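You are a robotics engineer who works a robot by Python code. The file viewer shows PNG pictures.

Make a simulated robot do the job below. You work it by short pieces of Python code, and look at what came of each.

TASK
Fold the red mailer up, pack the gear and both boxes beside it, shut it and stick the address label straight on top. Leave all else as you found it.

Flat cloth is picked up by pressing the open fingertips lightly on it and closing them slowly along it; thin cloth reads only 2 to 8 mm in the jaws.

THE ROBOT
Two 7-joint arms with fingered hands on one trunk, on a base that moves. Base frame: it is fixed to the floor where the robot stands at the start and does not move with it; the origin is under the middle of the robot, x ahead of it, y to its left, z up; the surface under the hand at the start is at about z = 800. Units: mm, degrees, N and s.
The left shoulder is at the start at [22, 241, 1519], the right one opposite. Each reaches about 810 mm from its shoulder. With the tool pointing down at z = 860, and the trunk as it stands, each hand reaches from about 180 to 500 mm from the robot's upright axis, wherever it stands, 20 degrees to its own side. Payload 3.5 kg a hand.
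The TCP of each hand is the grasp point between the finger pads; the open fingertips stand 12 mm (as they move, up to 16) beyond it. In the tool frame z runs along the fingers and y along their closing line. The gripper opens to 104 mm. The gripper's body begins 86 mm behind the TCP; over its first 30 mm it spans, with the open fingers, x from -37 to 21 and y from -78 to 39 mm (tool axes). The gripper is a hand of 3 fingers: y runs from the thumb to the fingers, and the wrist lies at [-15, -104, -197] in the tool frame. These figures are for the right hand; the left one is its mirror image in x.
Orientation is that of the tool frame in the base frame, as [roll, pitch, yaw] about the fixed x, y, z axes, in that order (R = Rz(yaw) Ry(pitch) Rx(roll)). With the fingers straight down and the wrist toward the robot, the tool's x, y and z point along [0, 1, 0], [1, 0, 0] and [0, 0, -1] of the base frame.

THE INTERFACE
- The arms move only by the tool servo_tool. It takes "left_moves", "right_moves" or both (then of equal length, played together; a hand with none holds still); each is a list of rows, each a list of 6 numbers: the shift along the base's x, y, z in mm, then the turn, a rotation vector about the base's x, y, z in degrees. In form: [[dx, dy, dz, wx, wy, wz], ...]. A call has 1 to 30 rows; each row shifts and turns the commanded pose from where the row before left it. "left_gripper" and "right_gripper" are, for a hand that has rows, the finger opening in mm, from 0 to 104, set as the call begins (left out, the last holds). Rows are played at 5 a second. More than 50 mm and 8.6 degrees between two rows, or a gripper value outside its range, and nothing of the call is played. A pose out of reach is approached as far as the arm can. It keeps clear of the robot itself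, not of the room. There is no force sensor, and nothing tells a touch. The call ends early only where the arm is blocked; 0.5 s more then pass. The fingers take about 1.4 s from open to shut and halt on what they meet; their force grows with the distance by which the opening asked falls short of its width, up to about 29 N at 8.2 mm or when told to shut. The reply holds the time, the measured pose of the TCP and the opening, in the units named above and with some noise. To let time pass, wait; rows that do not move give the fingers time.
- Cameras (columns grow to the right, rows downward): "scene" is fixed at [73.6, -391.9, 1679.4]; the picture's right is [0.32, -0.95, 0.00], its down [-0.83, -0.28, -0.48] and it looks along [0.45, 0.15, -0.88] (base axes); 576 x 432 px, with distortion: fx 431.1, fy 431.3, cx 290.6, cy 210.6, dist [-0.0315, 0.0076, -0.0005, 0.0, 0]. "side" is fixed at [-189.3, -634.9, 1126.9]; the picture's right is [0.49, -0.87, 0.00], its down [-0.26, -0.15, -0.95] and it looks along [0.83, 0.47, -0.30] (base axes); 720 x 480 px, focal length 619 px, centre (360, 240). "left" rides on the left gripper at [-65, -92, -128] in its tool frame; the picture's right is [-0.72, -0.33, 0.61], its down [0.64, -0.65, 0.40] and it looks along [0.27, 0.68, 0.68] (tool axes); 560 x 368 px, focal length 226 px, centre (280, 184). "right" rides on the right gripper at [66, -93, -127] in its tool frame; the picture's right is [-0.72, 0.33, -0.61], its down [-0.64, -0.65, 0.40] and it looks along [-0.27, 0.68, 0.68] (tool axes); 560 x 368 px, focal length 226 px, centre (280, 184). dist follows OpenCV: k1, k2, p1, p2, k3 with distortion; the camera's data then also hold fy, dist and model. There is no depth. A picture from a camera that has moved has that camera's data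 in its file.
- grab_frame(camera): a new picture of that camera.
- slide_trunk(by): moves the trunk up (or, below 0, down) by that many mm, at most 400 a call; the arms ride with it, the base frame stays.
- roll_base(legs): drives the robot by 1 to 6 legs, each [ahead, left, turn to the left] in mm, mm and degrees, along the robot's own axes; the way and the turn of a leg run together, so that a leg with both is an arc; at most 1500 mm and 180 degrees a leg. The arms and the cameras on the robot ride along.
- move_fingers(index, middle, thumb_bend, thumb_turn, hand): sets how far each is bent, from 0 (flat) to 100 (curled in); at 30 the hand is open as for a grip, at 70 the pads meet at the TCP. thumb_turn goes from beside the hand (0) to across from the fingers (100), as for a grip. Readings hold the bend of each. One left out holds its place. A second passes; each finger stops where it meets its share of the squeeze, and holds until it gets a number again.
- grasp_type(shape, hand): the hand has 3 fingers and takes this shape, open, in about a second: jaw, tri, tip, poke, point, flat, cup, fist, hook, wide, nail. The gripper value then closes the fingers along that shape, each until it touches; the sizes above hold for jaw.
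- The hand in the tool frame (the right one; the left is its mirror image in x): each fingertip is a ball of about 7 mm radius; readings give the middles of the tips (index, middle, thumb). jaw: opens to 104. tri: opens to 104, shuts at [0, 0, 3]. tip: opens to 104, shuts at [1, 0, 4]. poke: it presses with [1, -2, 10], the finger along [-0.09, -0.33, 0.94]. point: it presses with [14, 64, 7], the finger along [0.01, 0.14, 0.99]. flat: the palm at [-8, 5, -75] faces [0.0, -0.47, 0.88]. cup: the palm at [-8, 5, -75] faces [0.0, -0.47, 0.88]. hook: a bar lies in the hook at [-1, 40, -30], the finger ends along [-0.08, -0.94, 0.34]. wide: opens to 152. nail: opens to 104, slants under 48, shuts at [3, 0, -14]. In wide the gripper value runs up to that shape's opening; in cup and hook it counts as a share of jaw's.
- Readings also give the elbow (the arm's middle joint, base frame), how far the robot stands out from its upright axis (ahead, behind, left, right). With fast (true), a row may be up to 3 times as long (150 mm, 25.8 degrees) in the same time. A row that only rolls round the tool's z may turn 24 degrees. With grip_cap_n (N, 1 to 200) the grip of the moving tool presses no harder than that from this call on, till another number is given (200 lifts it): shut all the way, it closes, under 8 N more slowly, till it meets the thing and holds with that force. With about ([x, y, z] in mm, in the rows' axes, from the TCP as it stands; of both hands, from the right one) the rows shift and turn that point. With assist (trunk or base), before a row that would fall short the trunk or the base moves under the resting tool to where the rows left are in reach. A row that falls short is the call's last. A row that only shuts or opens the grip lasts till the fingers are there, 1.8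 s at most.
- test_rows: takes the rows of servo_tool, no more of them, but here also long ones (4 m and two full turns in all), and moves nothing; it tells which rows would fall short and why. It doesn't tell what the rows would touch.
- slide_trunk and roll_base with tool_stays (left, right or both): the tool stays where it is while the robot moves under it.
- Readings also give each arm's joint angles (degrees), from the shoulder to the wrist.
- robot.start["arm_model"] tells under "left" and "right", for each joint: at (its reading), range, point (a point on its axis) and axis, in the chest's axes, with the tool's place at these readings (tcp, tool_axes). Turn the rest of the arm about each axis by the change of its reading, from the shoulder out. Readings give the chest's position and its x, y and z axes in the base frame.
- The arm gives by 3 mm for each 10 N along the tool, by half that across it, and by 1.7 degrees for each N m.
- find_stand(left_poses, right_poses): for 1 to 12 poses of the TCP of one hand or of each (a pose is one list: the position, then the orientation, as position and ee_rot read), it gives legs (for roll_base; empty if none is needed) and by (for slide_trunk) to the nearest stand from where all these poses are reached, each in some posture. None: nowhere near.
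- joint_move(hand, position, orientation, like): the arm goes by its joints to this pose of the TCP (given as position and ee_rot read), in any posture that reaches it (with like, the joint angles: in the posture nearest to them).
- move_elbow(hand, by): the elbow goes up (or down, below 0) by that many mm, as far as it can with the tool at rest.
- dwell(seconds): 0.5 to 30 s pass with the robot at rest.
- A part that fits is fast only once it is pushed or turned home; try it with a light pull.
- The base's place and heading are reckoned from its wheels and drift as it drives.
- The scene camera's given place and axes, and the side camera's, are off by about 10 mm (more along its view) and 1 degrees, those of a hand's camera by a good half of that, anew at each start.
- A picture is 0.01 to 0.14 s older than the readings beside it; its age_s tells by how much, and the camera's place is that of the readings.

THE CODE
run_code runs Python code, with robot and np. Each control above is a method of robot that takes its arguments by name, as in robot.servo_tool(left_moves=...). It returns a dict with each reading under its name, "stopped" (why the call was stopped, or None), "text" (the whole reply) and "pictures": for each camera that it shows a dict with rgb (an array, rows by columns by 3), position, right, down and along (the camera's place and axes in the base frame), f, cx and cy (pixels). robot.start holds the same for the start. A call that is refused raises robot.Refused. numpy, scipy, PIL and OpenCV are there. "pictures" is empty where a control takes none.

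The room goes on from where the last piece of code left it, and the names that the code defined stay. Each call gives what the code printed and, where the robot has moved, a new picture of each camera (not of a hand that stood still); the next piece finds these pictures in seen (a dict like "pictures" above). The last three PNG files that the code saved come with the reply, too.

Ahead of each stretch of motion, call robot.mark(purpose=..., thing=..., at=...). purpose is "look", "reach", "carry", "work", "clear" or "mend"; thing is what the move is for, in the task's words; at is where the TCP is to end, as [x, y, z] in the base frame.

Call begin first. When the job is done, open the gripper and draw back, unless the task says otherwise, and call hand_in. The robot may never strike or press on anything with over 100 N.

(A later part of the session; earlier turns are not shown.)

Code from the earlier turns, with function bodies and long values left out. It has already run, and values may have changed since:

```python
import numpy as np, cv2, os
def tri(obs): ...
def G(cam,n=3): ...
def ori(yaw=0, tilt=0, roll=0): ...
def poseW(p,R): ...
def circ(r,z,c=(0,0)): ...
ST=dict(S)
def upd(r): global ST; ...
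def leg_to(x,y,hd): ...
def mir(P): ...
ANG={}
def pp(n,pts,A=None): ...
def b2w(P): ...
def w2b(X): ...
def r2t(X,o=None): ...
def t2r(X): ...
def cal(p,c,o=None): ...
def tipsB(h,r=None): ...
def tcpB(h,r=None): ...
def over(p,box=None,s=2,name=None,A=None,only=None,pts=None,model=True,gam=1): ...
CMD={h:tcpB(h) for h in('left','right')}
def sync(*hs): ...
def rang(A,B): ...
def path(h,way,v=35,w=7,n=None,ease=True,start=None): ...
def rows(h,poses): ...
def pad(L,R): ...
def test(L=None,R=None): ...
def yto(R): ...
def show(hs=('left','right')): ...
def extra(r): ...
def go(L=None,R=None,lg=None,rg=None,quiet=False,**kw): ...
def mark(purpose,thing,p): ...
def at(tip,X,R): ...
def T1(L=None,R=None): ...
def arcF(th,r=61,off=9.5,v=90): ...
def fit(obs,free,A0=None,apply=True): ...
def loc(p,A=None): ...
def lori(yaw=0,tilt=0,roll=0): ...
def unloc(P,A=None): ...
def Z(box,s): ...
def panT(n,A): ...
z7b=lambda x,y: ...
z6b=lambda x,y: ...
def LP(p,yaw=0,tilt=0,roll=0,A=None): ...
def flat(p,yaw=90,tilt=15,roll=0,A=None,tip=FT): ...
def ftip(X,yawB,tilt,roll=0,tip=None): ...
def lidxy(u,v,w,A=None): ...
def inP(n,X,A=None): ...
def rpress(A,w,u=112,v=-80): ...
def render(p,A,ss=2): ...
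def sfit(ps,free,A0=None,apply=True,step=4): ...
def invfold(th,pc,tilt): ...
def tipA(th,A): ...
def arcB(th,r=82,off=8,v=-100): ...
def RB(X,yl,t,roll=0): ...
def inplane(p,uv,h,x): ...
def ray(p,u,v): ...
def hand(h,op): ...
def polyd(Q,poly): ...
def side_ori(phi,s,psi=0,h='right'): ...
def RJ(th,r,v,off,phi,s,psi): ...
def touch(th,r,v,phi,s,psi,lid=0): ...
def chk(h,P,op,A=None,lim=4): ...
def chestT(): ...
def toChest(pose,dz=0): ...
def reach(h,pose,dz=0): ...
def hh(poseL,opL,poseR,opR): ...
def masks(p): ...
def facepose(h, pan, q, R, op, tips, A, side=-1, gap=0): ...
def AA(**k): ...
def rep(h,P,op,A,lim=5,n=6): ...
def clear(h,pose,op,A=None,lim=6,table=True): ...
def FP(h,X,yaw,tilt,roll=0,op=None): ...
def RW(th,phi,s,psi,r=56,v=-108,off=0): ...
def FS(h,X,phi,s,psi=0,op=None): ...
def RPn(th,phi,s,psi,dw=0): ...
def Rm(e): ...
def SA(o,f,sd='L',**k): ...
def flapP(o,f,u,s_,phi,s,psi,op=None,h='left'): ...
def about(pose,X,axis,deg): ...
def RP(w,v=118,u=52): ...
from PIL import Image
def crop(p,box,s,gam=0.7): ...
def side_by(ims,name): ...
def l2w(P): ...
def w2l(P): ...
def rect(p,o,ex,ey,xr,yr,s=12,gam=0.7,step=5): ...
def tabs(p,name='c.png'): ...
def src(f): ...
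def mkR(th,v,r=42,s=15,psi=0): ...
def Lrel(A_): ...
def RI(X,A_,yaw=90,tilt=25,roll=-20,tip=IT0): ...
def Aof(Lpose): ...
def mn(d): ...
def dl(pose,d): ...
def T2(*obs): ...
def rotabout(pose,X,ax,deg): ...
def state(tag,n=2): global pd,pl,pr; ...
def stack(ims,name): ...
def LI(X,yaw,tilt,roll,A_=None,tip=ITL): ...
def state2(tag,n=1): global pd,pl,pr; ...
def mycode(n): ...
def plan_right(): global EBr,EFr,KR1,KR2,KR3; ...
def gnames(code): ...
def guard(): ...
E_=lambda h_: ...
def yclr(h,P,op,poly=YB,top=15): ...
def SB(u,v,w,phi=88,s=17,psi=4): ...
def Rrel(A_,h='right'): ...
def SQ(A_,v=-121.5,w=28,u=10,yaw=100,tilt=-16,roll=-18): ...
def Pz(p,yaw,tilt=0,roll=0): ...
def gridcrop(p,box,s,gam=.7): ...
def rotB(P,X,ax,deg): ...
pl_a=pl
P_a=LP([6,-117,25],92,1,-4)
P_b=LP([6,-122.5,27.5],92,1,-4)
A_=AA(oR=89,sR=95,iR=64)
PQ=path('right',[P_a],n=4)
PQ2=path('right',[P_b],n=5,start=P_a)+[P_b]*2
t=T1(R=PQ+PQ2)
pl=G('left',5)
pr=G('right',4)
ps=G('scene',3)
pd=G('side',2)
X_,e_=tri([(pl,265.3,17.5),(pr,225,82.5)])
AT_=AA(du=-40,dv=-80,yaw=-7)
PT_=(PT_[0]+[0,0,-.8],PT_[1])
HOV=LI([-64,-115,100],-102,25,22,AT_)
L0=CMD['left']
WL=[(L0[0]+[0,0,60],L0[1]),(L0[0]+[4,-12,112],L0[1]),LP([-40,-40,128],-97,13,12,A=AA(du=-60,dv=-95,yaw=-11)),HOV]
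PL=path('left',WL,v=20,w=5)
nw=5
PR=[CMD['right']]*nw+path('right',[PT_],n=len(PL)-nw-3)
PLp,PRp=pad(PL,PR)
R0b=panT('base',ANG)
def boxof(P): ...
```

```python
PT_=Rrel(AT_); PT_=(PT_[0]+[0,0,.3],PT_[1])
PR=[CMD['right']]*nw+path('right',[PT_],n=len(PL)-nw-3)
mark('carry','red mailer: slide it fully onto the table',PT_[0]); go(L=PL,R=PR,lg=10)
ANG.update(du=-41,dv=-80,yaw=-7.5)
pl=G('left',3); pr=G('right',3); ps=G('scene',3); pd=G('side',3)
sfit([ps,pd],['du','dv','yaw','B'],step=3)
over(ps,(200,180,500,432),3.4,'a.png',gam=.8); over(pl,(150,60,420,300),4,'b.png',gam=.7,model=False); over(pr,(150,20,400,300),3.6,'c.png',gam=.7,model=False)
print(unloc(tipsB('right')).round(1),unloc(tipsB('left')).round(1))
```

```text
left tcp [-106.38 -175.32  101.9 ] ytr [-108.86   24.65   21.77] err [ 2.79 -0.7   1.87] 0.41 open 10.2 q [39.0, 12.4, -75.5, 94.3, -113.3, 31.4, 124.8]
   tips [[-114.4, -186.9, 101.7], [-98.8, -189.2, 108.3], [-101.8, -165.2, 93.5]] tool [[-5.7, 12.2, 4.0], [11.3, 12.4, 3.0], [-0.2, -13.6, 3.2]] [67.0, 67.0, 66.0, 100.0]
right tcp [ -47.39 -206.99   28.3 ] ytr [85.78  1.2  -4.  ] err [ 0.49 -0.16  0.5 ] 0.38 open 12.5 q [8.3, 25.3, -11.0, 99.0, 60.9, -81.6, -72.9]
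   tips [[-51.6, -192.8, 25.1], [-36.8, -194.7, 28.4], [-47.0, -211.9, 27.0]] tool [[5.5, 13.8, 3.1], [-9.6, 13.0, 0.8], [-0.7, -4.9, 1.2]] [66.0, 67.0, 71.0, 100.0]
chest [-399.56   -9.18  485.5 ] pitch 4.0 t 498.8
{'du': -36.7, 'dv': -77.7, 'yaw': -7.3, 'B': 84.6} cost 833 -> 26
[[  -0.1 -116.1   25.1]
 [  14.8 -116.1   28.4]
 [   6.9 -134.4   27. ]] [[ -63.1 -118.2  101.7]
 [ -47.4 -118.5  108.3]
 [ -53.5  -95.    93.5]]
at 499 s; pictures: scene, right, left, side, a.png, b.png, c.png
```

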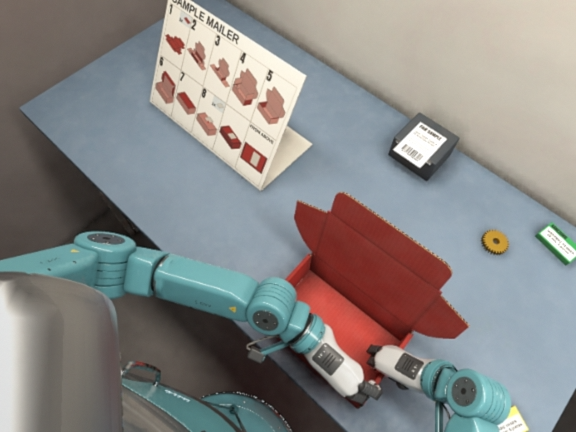

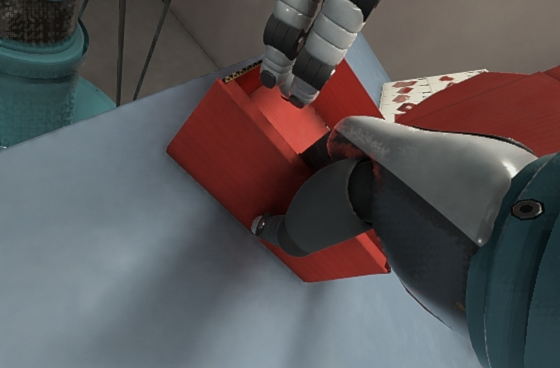

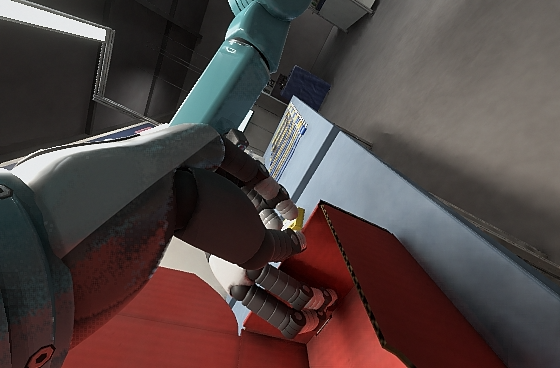

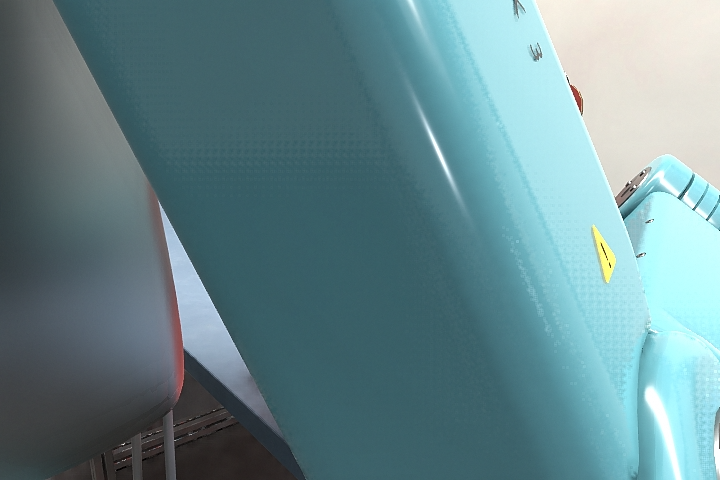

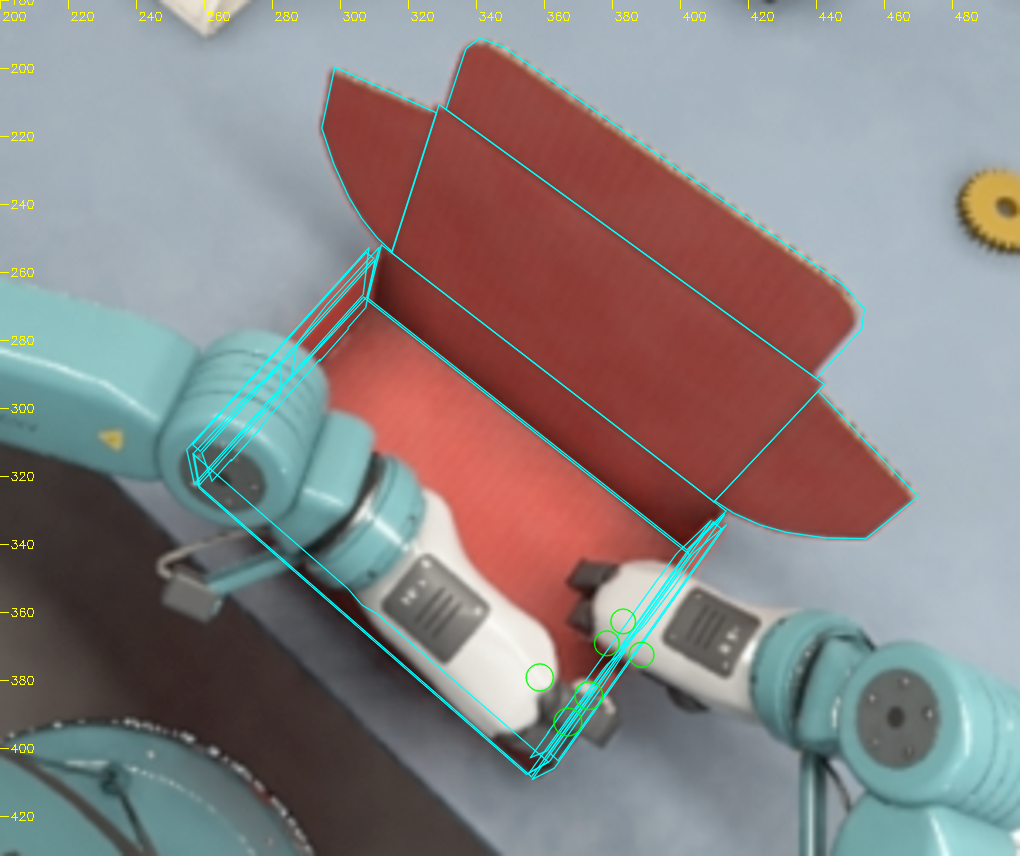

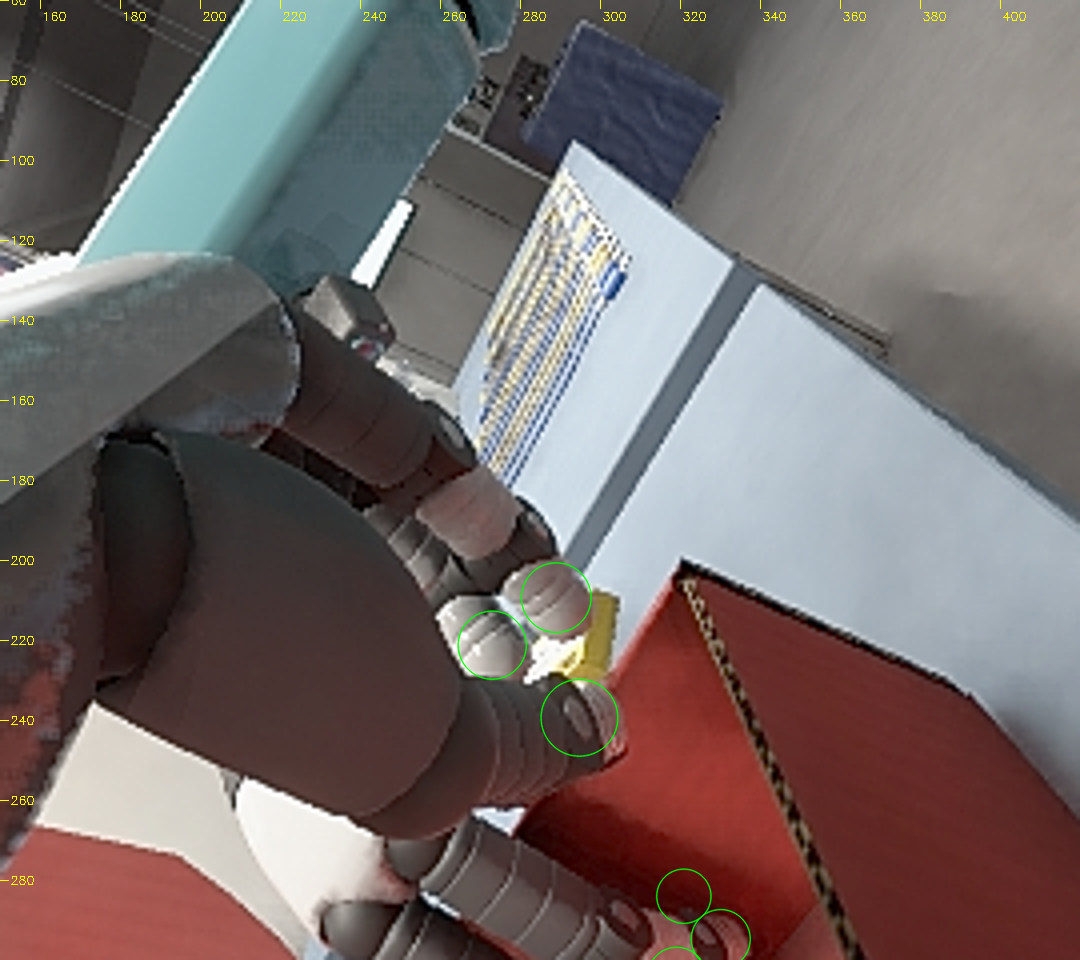

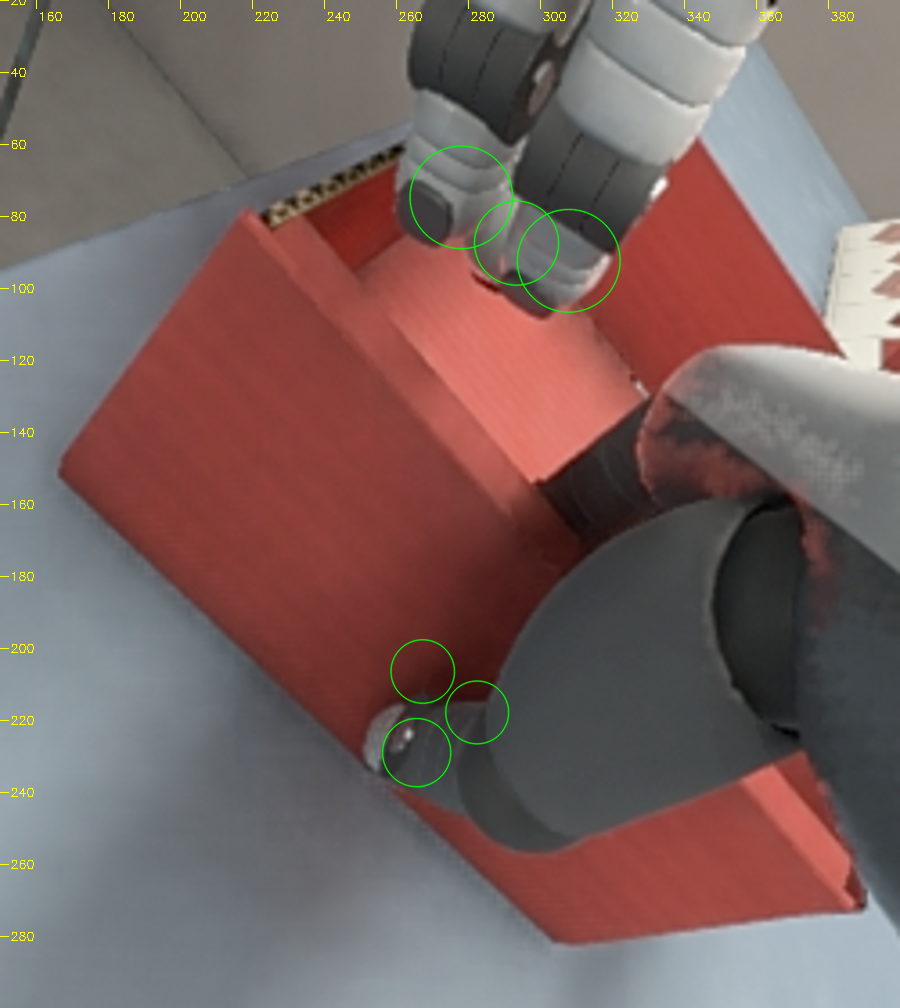

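```python
guard()
side_by([Image.fromarray(over(pl,(275,190,335,250),9,gam=.6,model=False)),Image.fromarray(over(pr,(205,55,295,115),7,gam=.6,model=False))],'a.png')
for nm,a_,b_ in [('corner',(319.3,204.3),(233.5,80.3)),('tip',(289,209.5),(274,75.5)),('Ftop',(321.3,204.5),(224,83))]:
    X_,e_=tri([(pl,*a_),(pr,*b_)]); print(nm,w2l(X_).round(1),e_)
```

```text
corner [ -77.  -120.1   81.1] [array([-0.,  0.]), array([-0., -0.])]
tip [ -63.3 -119.5  100.9] [array([ 0.8, -0.7]), array([1.8, 0.7])]
Ftop [ -77.8 -123.4   78.2] [array([ 0.8, -1.4]), array([2.3, 1.6])]
at 499 s; pictures: a.png
```

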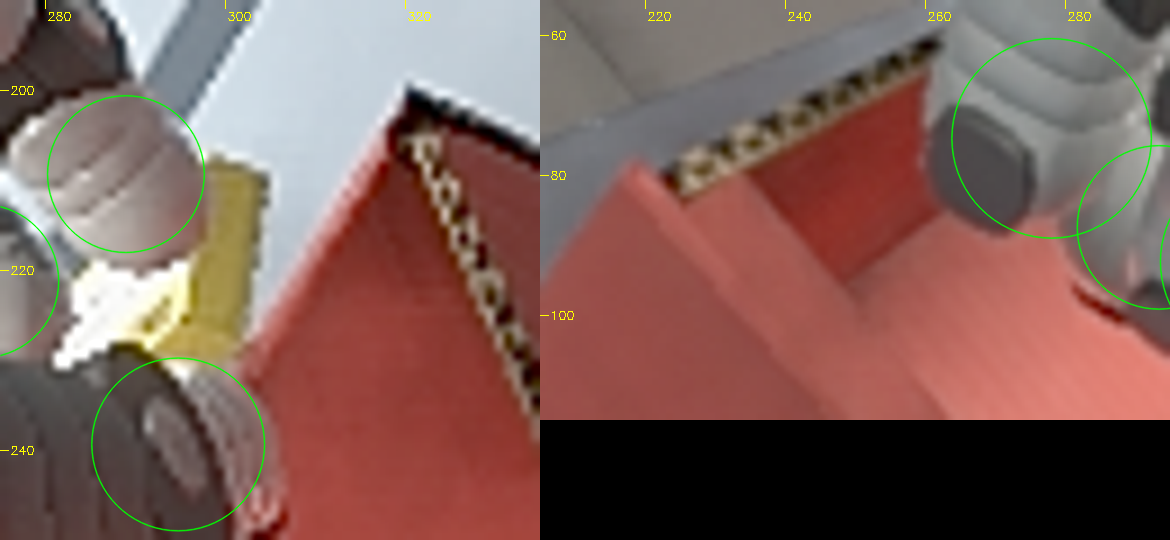

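```python
guard()
def st3(tag):
    global pl,pr
    pl=G('left',1); pr=G('right',1)
    print(tag,'L',unloc(tipsB('left'))[0].round(1),'R',unloc(tipsB('right')).round(1).tolist(),ST['right_opening'],'errL',(tcpB('left')[0]-CMD['left'][0]).round(1))
    a=crop(pl,(295,185,355,245),6,.6); b=crop(pl,(300,295,360,355),6,.5); c=rect(pr,[77,0,0],[0,1,0],[0,0,1],(-135,-111),(64,88),s=15)
    o=Image.new('RGB',(a.width+b.width+c.width,360)); o.paste(a,(0,0)); o.paste(b,(a.width,0)); o.paste(c,(a.width+b.width,0)); return o
i0=st3('before')
c_=CMD['left']
PLp=path('left',[dl(c_,[0,2.6,-10]),dl(c_,[0,2.4,-16]),dl(c_,[0,1.5,-24])],v=4.5,w=4)
mark('work','red mailer: press the right wall top down',PLp[-1][0]); go(L=PLp,quiet=True)
i1=st3('press')
go(R=[dl(CMD['right'],[0,0,-1.5])],grip_cap_n=7,quiet=True); i2=st3('cap7')
stack([i0,i1,i2],'a.png')
```

```text
before L [ -63.1 -118.2  101.7] R [[-0.1, -116.1, 25.1], [14.8, -116.1, 28.4], [6.9, -134.4, 27.0]] 12.5 errL [ 2.8 -0.7  1.9]
press L [ -63.5 -117.5   75.1] R [[-1.2, -117.6, 24.7], [15.9, -116.0, 27.7], [6.7, -135.1, 25.6]] 11.9 errL [ 2.3 -1.4 -0.7]
cap7 L [ -63.4 -117.3   75. ] R [[-1.7, -116.9, 23.0], [16.6, -115.8, 26.2], [6.9, -136.7, 24.6]] 12.8 errL [ 2.4 -1.2 -0.8]
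at 502 s; pictures: scene, left, side, a.png
```

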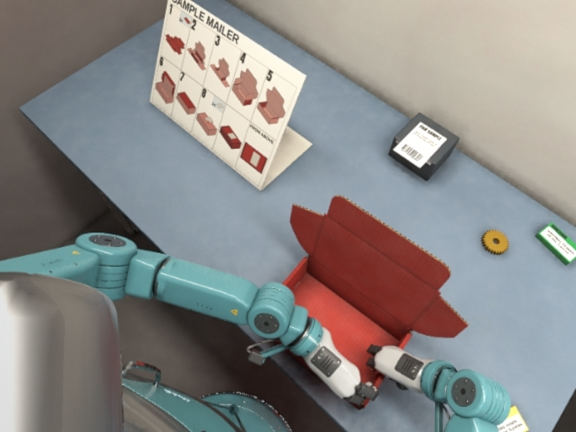

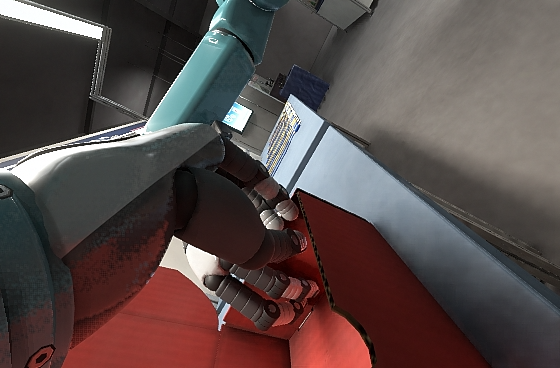

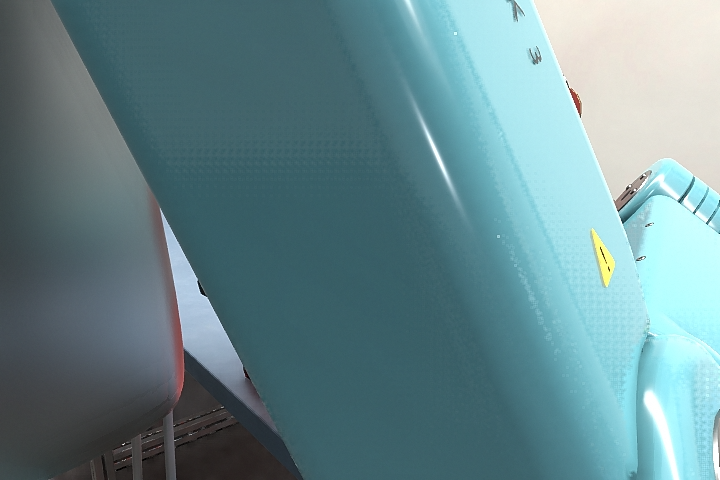

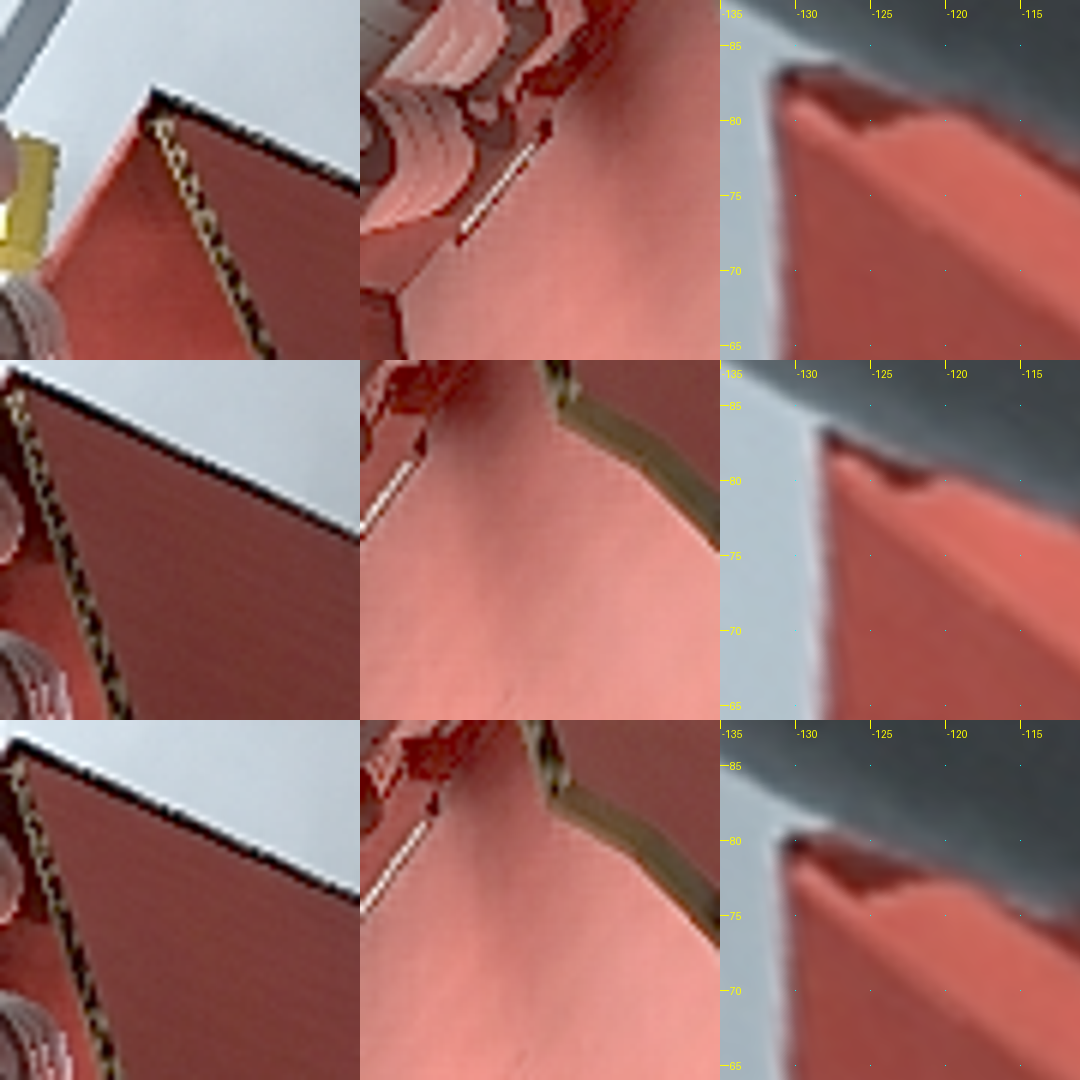

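```python
guard()
pl=G('left',3); pr=G('right',3); ps=G('scene',3)
sfit([ps],['du','dv','yaw'],step=3)
side_by([Image.fromarray(over(pl,(265,175,325,235),9,gam=.6,model=False)),Image.fromarray(over(pr,(200,55,290,125),7,gam=.6,model=False))],'a.png')
print(unloc(tipsB('right')).round(1),unloc(tipsB('left')).round(1))
over(pr,(150,20,400,300),3.6,'c.png',gam=.7,only=['oR','sR','F'])
```

```text
{'du': -42.7, 'dv': -79.5, 'yaw': -5.0} cost 700 -> 11
[[  -0.8 -114.4   23. ]
 [  17.6 -114.    26.2]
 [   7.  -134.5   24.6]] [[ -62.4 -112.2   75. ]
 [ -46.  -114.    80.7]
 [ -51.9  -89.5   66.8]]
at 502 s; pictures: a.png, c.png
```

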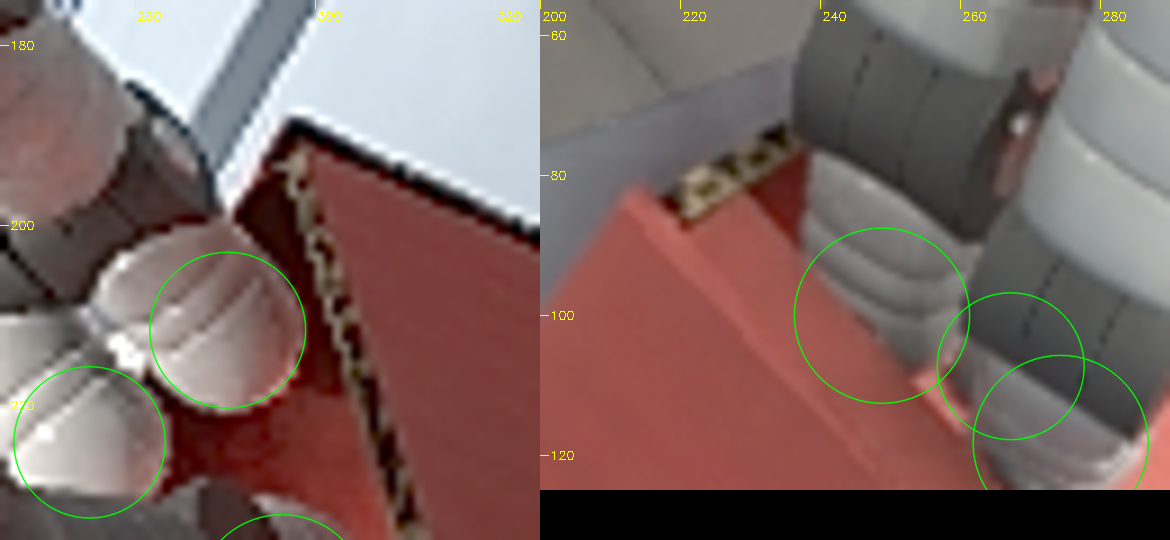

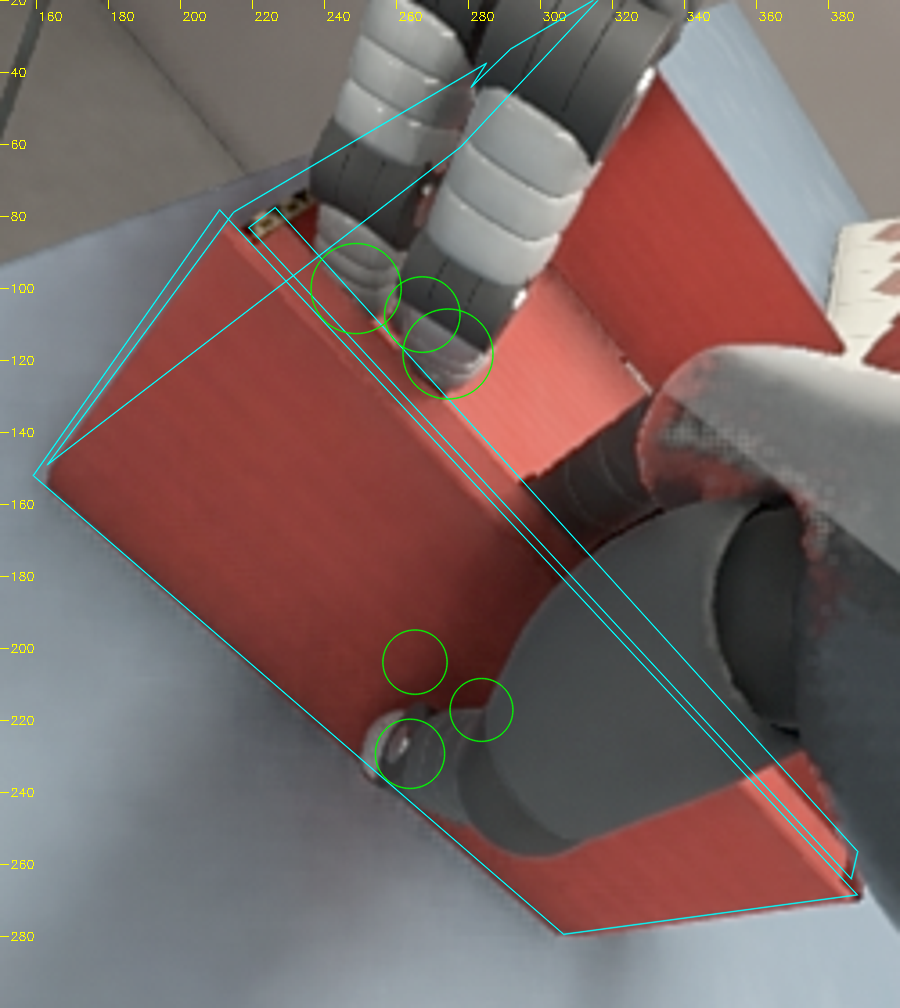

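```python
guard()
c_=CMD['left']
PLp=path('left',[dl(c_,[0,1,12]),dl(c_,[0,-3,18]),dl(c_,[0,-7.2,15]),dl(c_,[0,-7.4,9]),dl(c_,[0,-7.6,0])],v=5,w=4)
print(len(PLp))
mark('work','red mailer: press the right wall top down',PLp[-1][0]); go(L=PLp,quiet=True)
def st3(tag):
    global pl,pr
    pl=G('left',2); pr=G('right',2)
    print(tag,'L',unloc(tipsB('left'))[0].round(1),'R',unloc(tipsB('right')).round(1).tolist(),ST['right_opening'],'errL',(tcpB('left')[0]-CMD['left'][0]).round(1))
    a=crop(pr,(200,65,280,145),4,.6); b=crop(pl,(275,280,355,360),5,.5); c=rect(pr,[77,0,0],[0,1,0],[0,0,1],(-135,-111),(64,88),s=15)
    o=Image.new('RGB',(a.width+b.width+c.width,400)); o.paste(a,(0,0)); o.paste(b,(a.width,0)); o.paste(c,(a.width+b.width,0)); return o
i3=st3('press')
stack([i2,i3],'a.png')
```

```text
10
press L [ -63.  -121.2   84.6] R [[-1.8, -112.6, 23.6], [17.3, -113.9, 26.0], [6.3, -135.3, 23.9]] 11.8 errL [ 2.4 -2.   7.9]
at 504 s; pictures: scene, left, side, a.png
```

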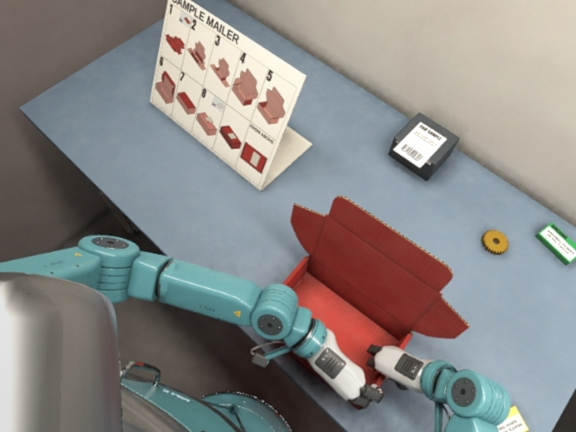

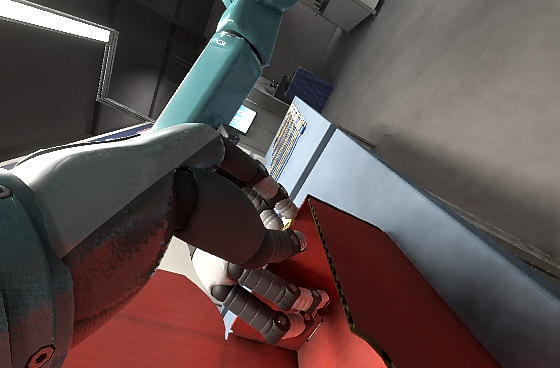

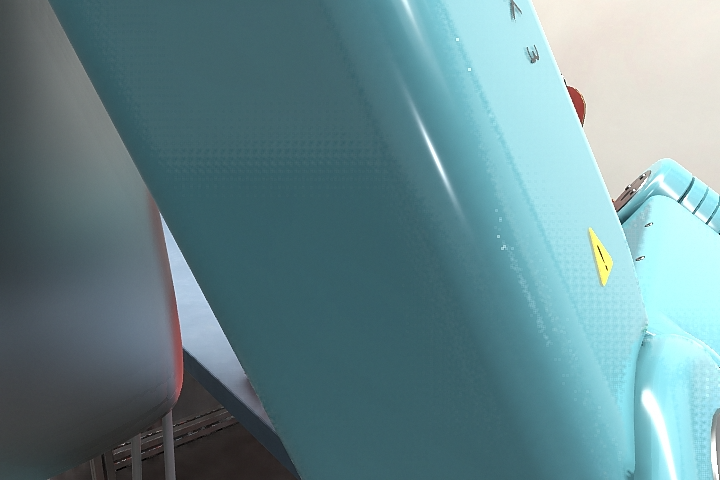

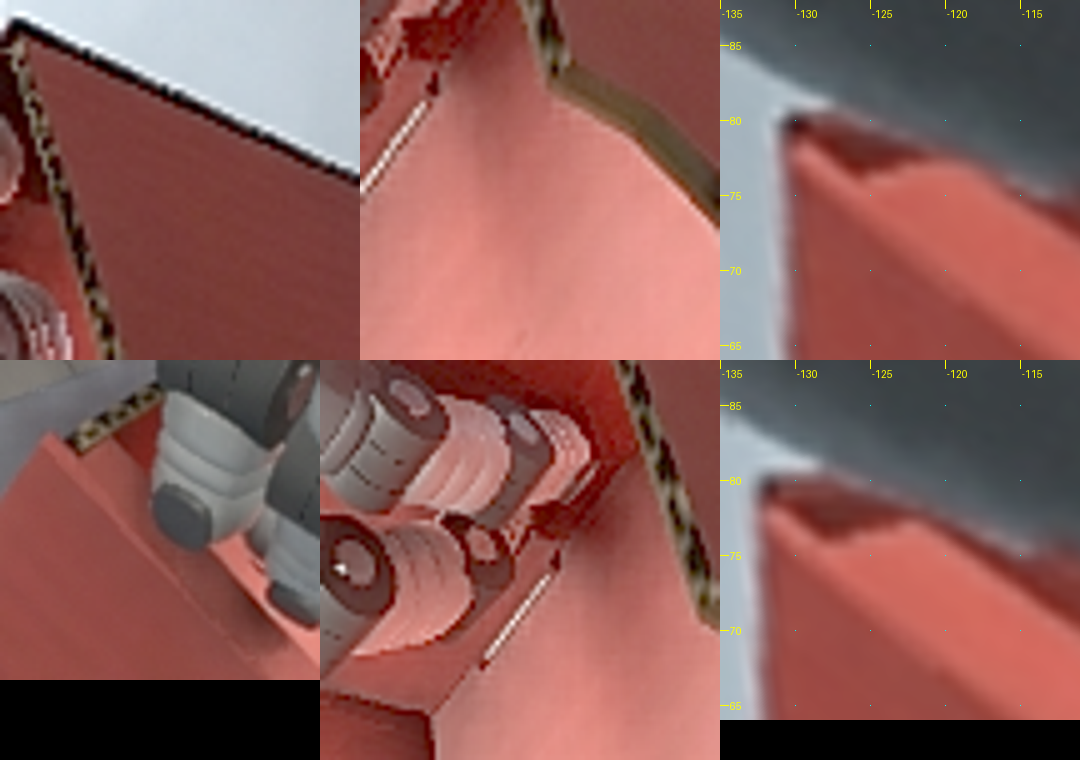

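```python
guard()
c_=CMD['left']
go(R=[CMD['right']]*2,rg=17,grip_cap_n=200,quiet=True); i4=st3('open')
go(L=[dl(c_,[0,0.5,-2]),dl(c_,[0,1,-4])],quiet=True); i5=st3('more')
stack([i3,i4,i5],'a.png')
```

```text
open L [ -63.1 -120.4   83.9] R [[-1.1, -110.4, 21.6], [16.1, -110.4, 22.6], [5.9, -142.5, 21.2]] 18.3 errL [ 2.5 -2.1  8.4]
more L [ -62.2 -121.    83.7] R [[0.2, -110.5, 21.1], [16.9, -111.5, 23.2], [5.7, -142.5, 21.4]] 17.8 errL [ 2.4 -2.6 11.9]
at 506 s; pictures: scene, right, side, a.png
```

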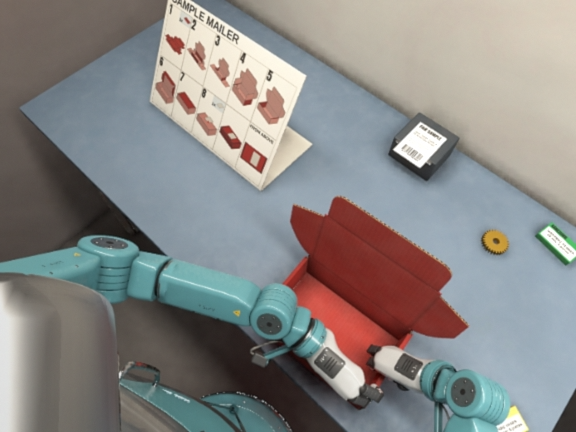

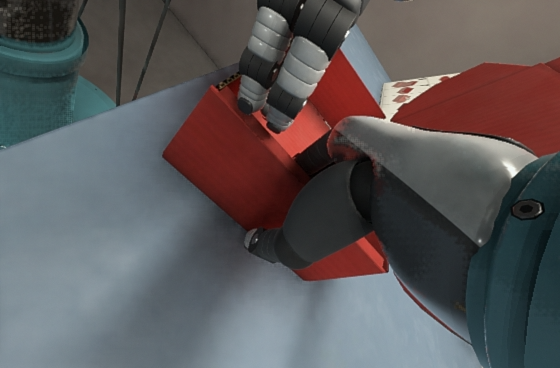

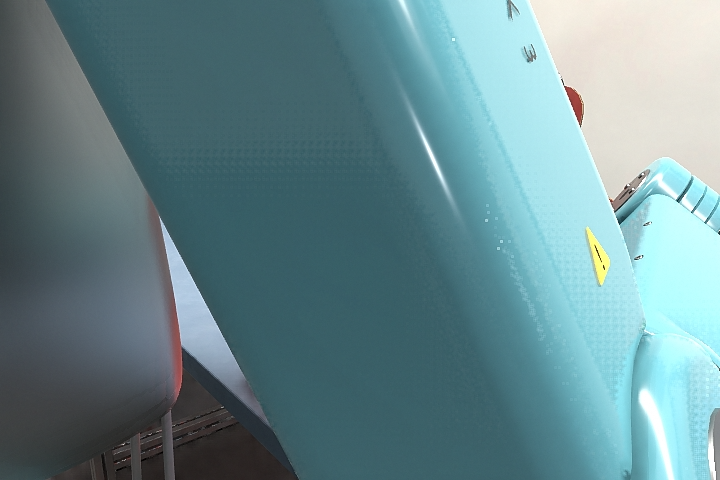

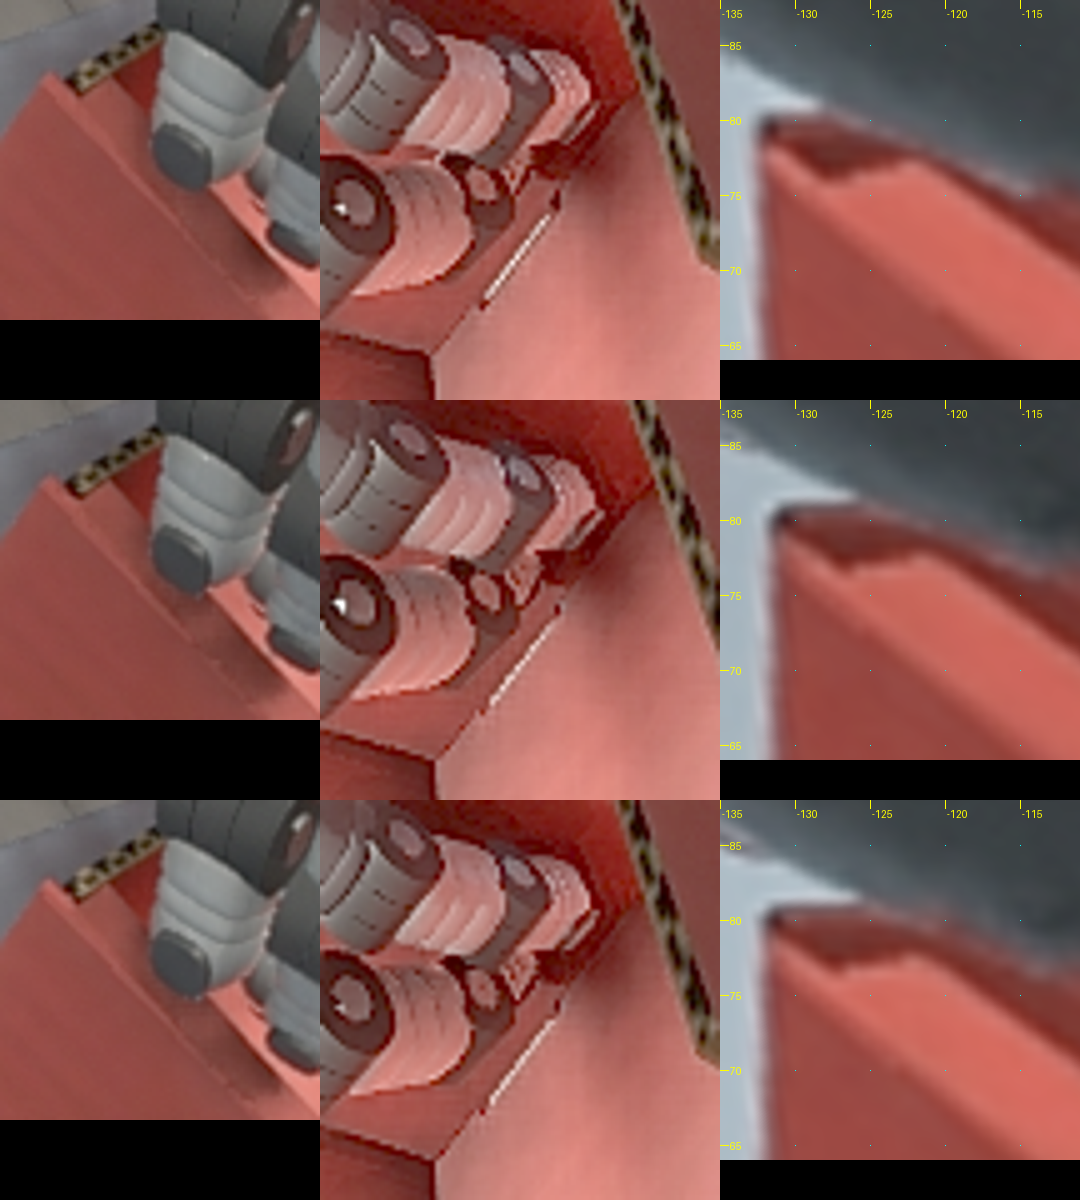

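```python
guard()
c_=CMD['left']
PLp=path('left',[dl(c_,[0,1,16]),dl(c_,[0,12,36])],n=4)
mark('clear','red mailer: right wall',PLp[-1][0]); go(L=PLp,quiet=True)
go(R=[CMD['right']]*2,rg=34,quiet=True); show()
pl=G('left',3); pr=G('right',3); ps=G('scene',3)
sfit([ps],['du','dv','yaw'],step=2)
side_by([crop(pl,(280,220,400,368),6,.55),rect(pr,[77,0,0],[0,1,0],[0,0,1],(-135,-111),(64,88),s=15)],'a.png')
over(pr,(150,20,400,300),3.6,'c.png',gam=.7,model=False)
print(unloc(tipsB('right')).round(1))
```

```text
left tcp [-105.76 -168.3   108.1 ] ytr [-108.78   24.93   21.82] err [ 2.74 -0.54  0.07] 0.23 open 9.0 q [40.2, 14.0, -75.9, 96.5, -113.2, 31.3, 126.5]
   tips [[-113.6, -179.4, 108.2], [-97.5, -183.0, 113.7], [-101.3, -158.2, 99.6]] tool [[-5.6, 11.9, 3.6], [11.8, 12.6, 4.4], [-0.2, -13.6, 3.2]] [66.0, 66.0, 66.0, 100.0]
right tcp [ -48.96 -208.18   25.2 ] ytr [85.69  1.3  -4.1 ] err [-1.08 -1.35 -1.1 ] 0.39 open 36.5 q [8.2, 25.3, -11.0, 98.9, 61.0, -81.4, -73.1]
   tips [[-52.1, -183.0, 22.2], [-35.6, -184.4, 23.0], [-51.2, -233.1, 21.5]] tool [[5.3, 24.8, 3.2], [-11.3, 24.7, 3.6], [0.6, -25.1, 3.1]] [57.0, 57.0, 56.0, 100.0]
chest [-399.25   -9.21  485.  ] pitch 4.0 t 508.4
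{'du': -43.3, 'dv': -81.8, 'yaw': -5.1} cost 127 -> 12
[[   0.2 -101.6   22.2]
 [  16.8 -101.5   23. ]
 [   5.5 -151.4   21.5]]
at 508 s; pictures: scene, right, left, side, a.png, c.png
```

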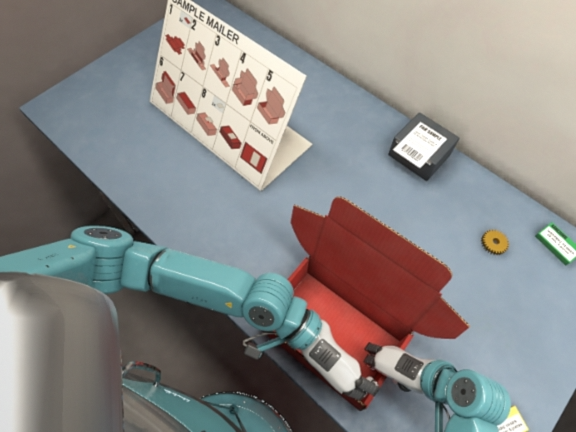

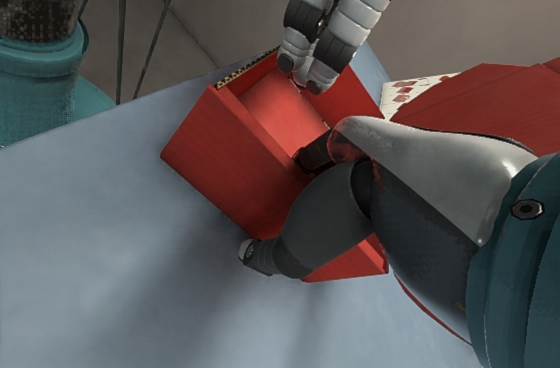

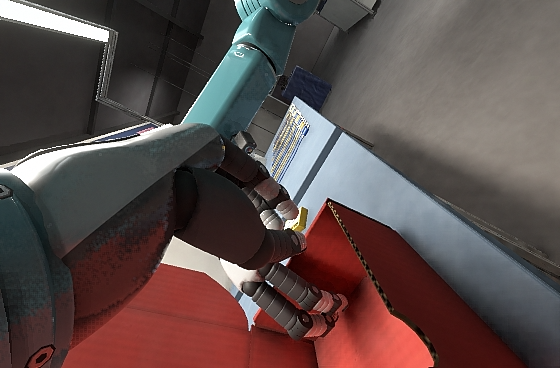

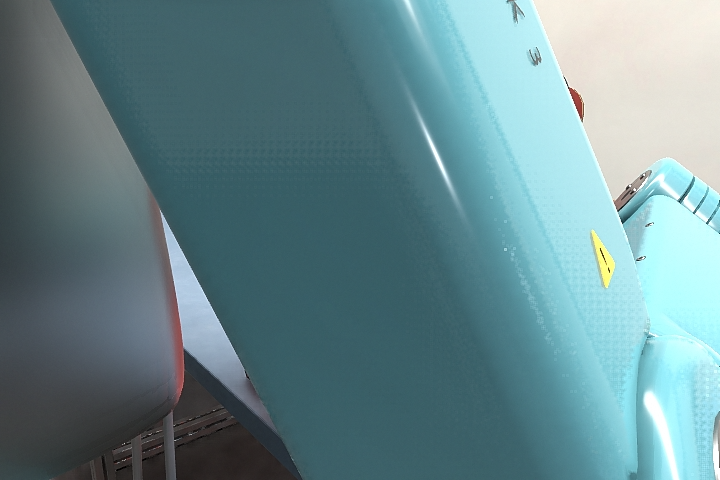

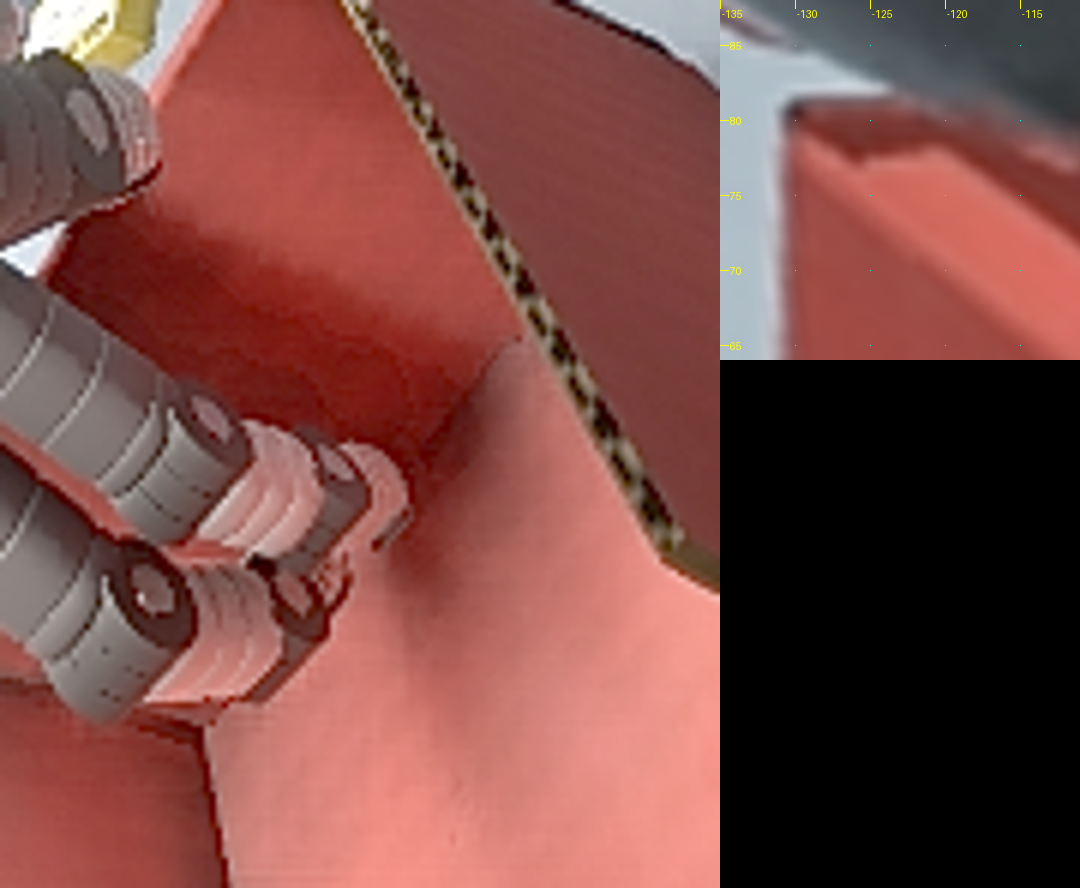

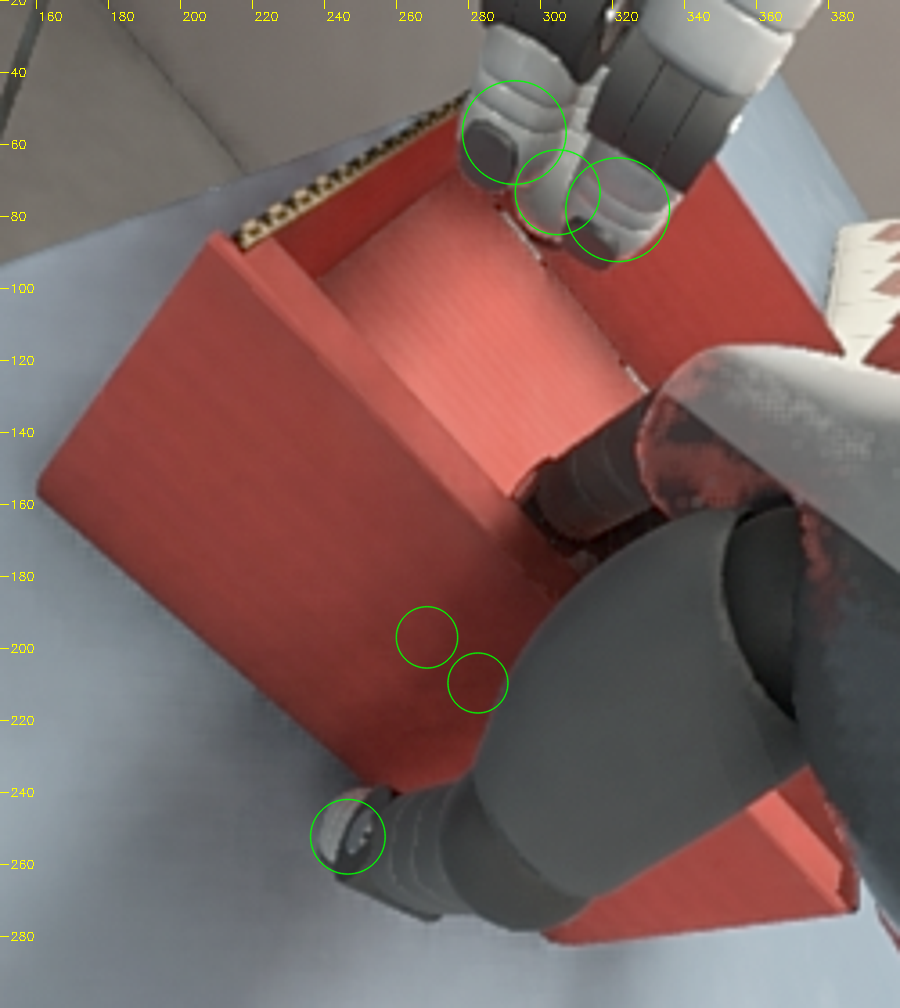

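```python
guard()
ANG.update(oR=90,sR=80,iR=100)
def T3(R=None,L=None):
    kw={}
    if L: kw['left_moves']=rows('left',L)
    if R: kw['right_moves']=rows('right',R)
    return robot.test_rows(**kw)['text'].replace('\n',' | ')[:420]
up=(CMD['right'][0]+[0,-100,100],ori(60,0,0))
for u_ in (300,340,380,420,460):
    print(u_,T3(R=[up,Pz([u_,-290,10],0,0)]))
print([k for k in robot.start if k not in('pictures',)]); print(robot.start['chest position'],robot.start['chest axes'],robot.start['stands out'],robot.start['trunk travel left (down, up)'])
```

```text
300 right hand would fall short: row 2 (row 2: the arm is stretched; short by 62.0 mm and 11.0 degrees; the last pose is in reach with the trunk moved by -200.0 mm; with assist the robot looks for a place from which the rows are in reach) | right fingertips at the last pose, as now bent (base frame): [[591.0, -686.0, 807.0], [588.0, -702.0, 807.0], [542.0, -681.0, 808.0]]
340 right hand would fall short: row 2 (row 2: the arm is stretched; short by 104.0 mm and 15.0 degrees; the last pose is in reach with the trunk moved by -250.0 mm; with assist the robot looks for a place from which the rows are in reach) | right fingertips at the last pose, as now bent (base frame): [[630.0, -695.0, 807.0], [627.0, -712.0, 807.0], [581.0, -690.0, 808.0]]
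380 right hand would fall short: row 2 (row 2: the arm is stretched; short by 146.0 mm and 19.0 degrees; the last pose is in reach with the trunk moved by -350.0 mm; with assist the robot looks for a place from which the rows are in reach) | right fingertips at the last pose, as now bent (base frame): [[669.0, -704.0, 807.0], [665.0, -721.0, 807.0], [620.0, -699.0, 808.0]]
420 right hand would fall short: row 2 (row 2: the arm is stretched; short by 188.0 mm and 23.0 degrees; the last pose is in reach with the trunk moved by -350.0 mm; with assist the robot looks for a place from which the rows are in reach) | right fingertips at the last pose, as now bent (base frame): [[708.0, -713.0, 807.0], [704.0, -730.0, 807.0], [659.0, -708.0, 808.0]]
460 right hand would fall short: row 2 (row 2: the arm is stretched; short by 230.0 mm and 27.0 degrees; no clear posture reaches the last pose from here; it does with the base 100.0 mm ahead and 0.0 to the left and the trunk moved by -300.0; with assist the robot looks for a place from which the rows are in reach) | right fingertips at the last pose, as now bent (base frame): [[747.0, -723.0, 807.0], [743.0, -739.0, 807
['stopped', 'text', 'clock', 'left_position', 'left_ee_rot', 'left_opening', 'left_shape', 'left_bend', 'left_fingertips', 'left_joint angles', 'left_elbow', 'right_position', 'right_ee_rot', 'right_opening', 'right_shape', 'right_bend', 'right_fingertips', 'right_joint angles', 'right_elbow', 'trunk travel left (down, up)', 'robot x, y, heading', 'stands out', 'chest position', 'chest axes', 'arm_model']
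[2.0, -0.6, 1519.1] [[1.0, 0.0, -0.0044], [0.0, 1.0, 0.0], [0.0044, 0.0, 1.0]] [446.0, 240.0, 305.0, 516.0] [-613.0, 141.0]
at 508 s; pictures: scene, side
```

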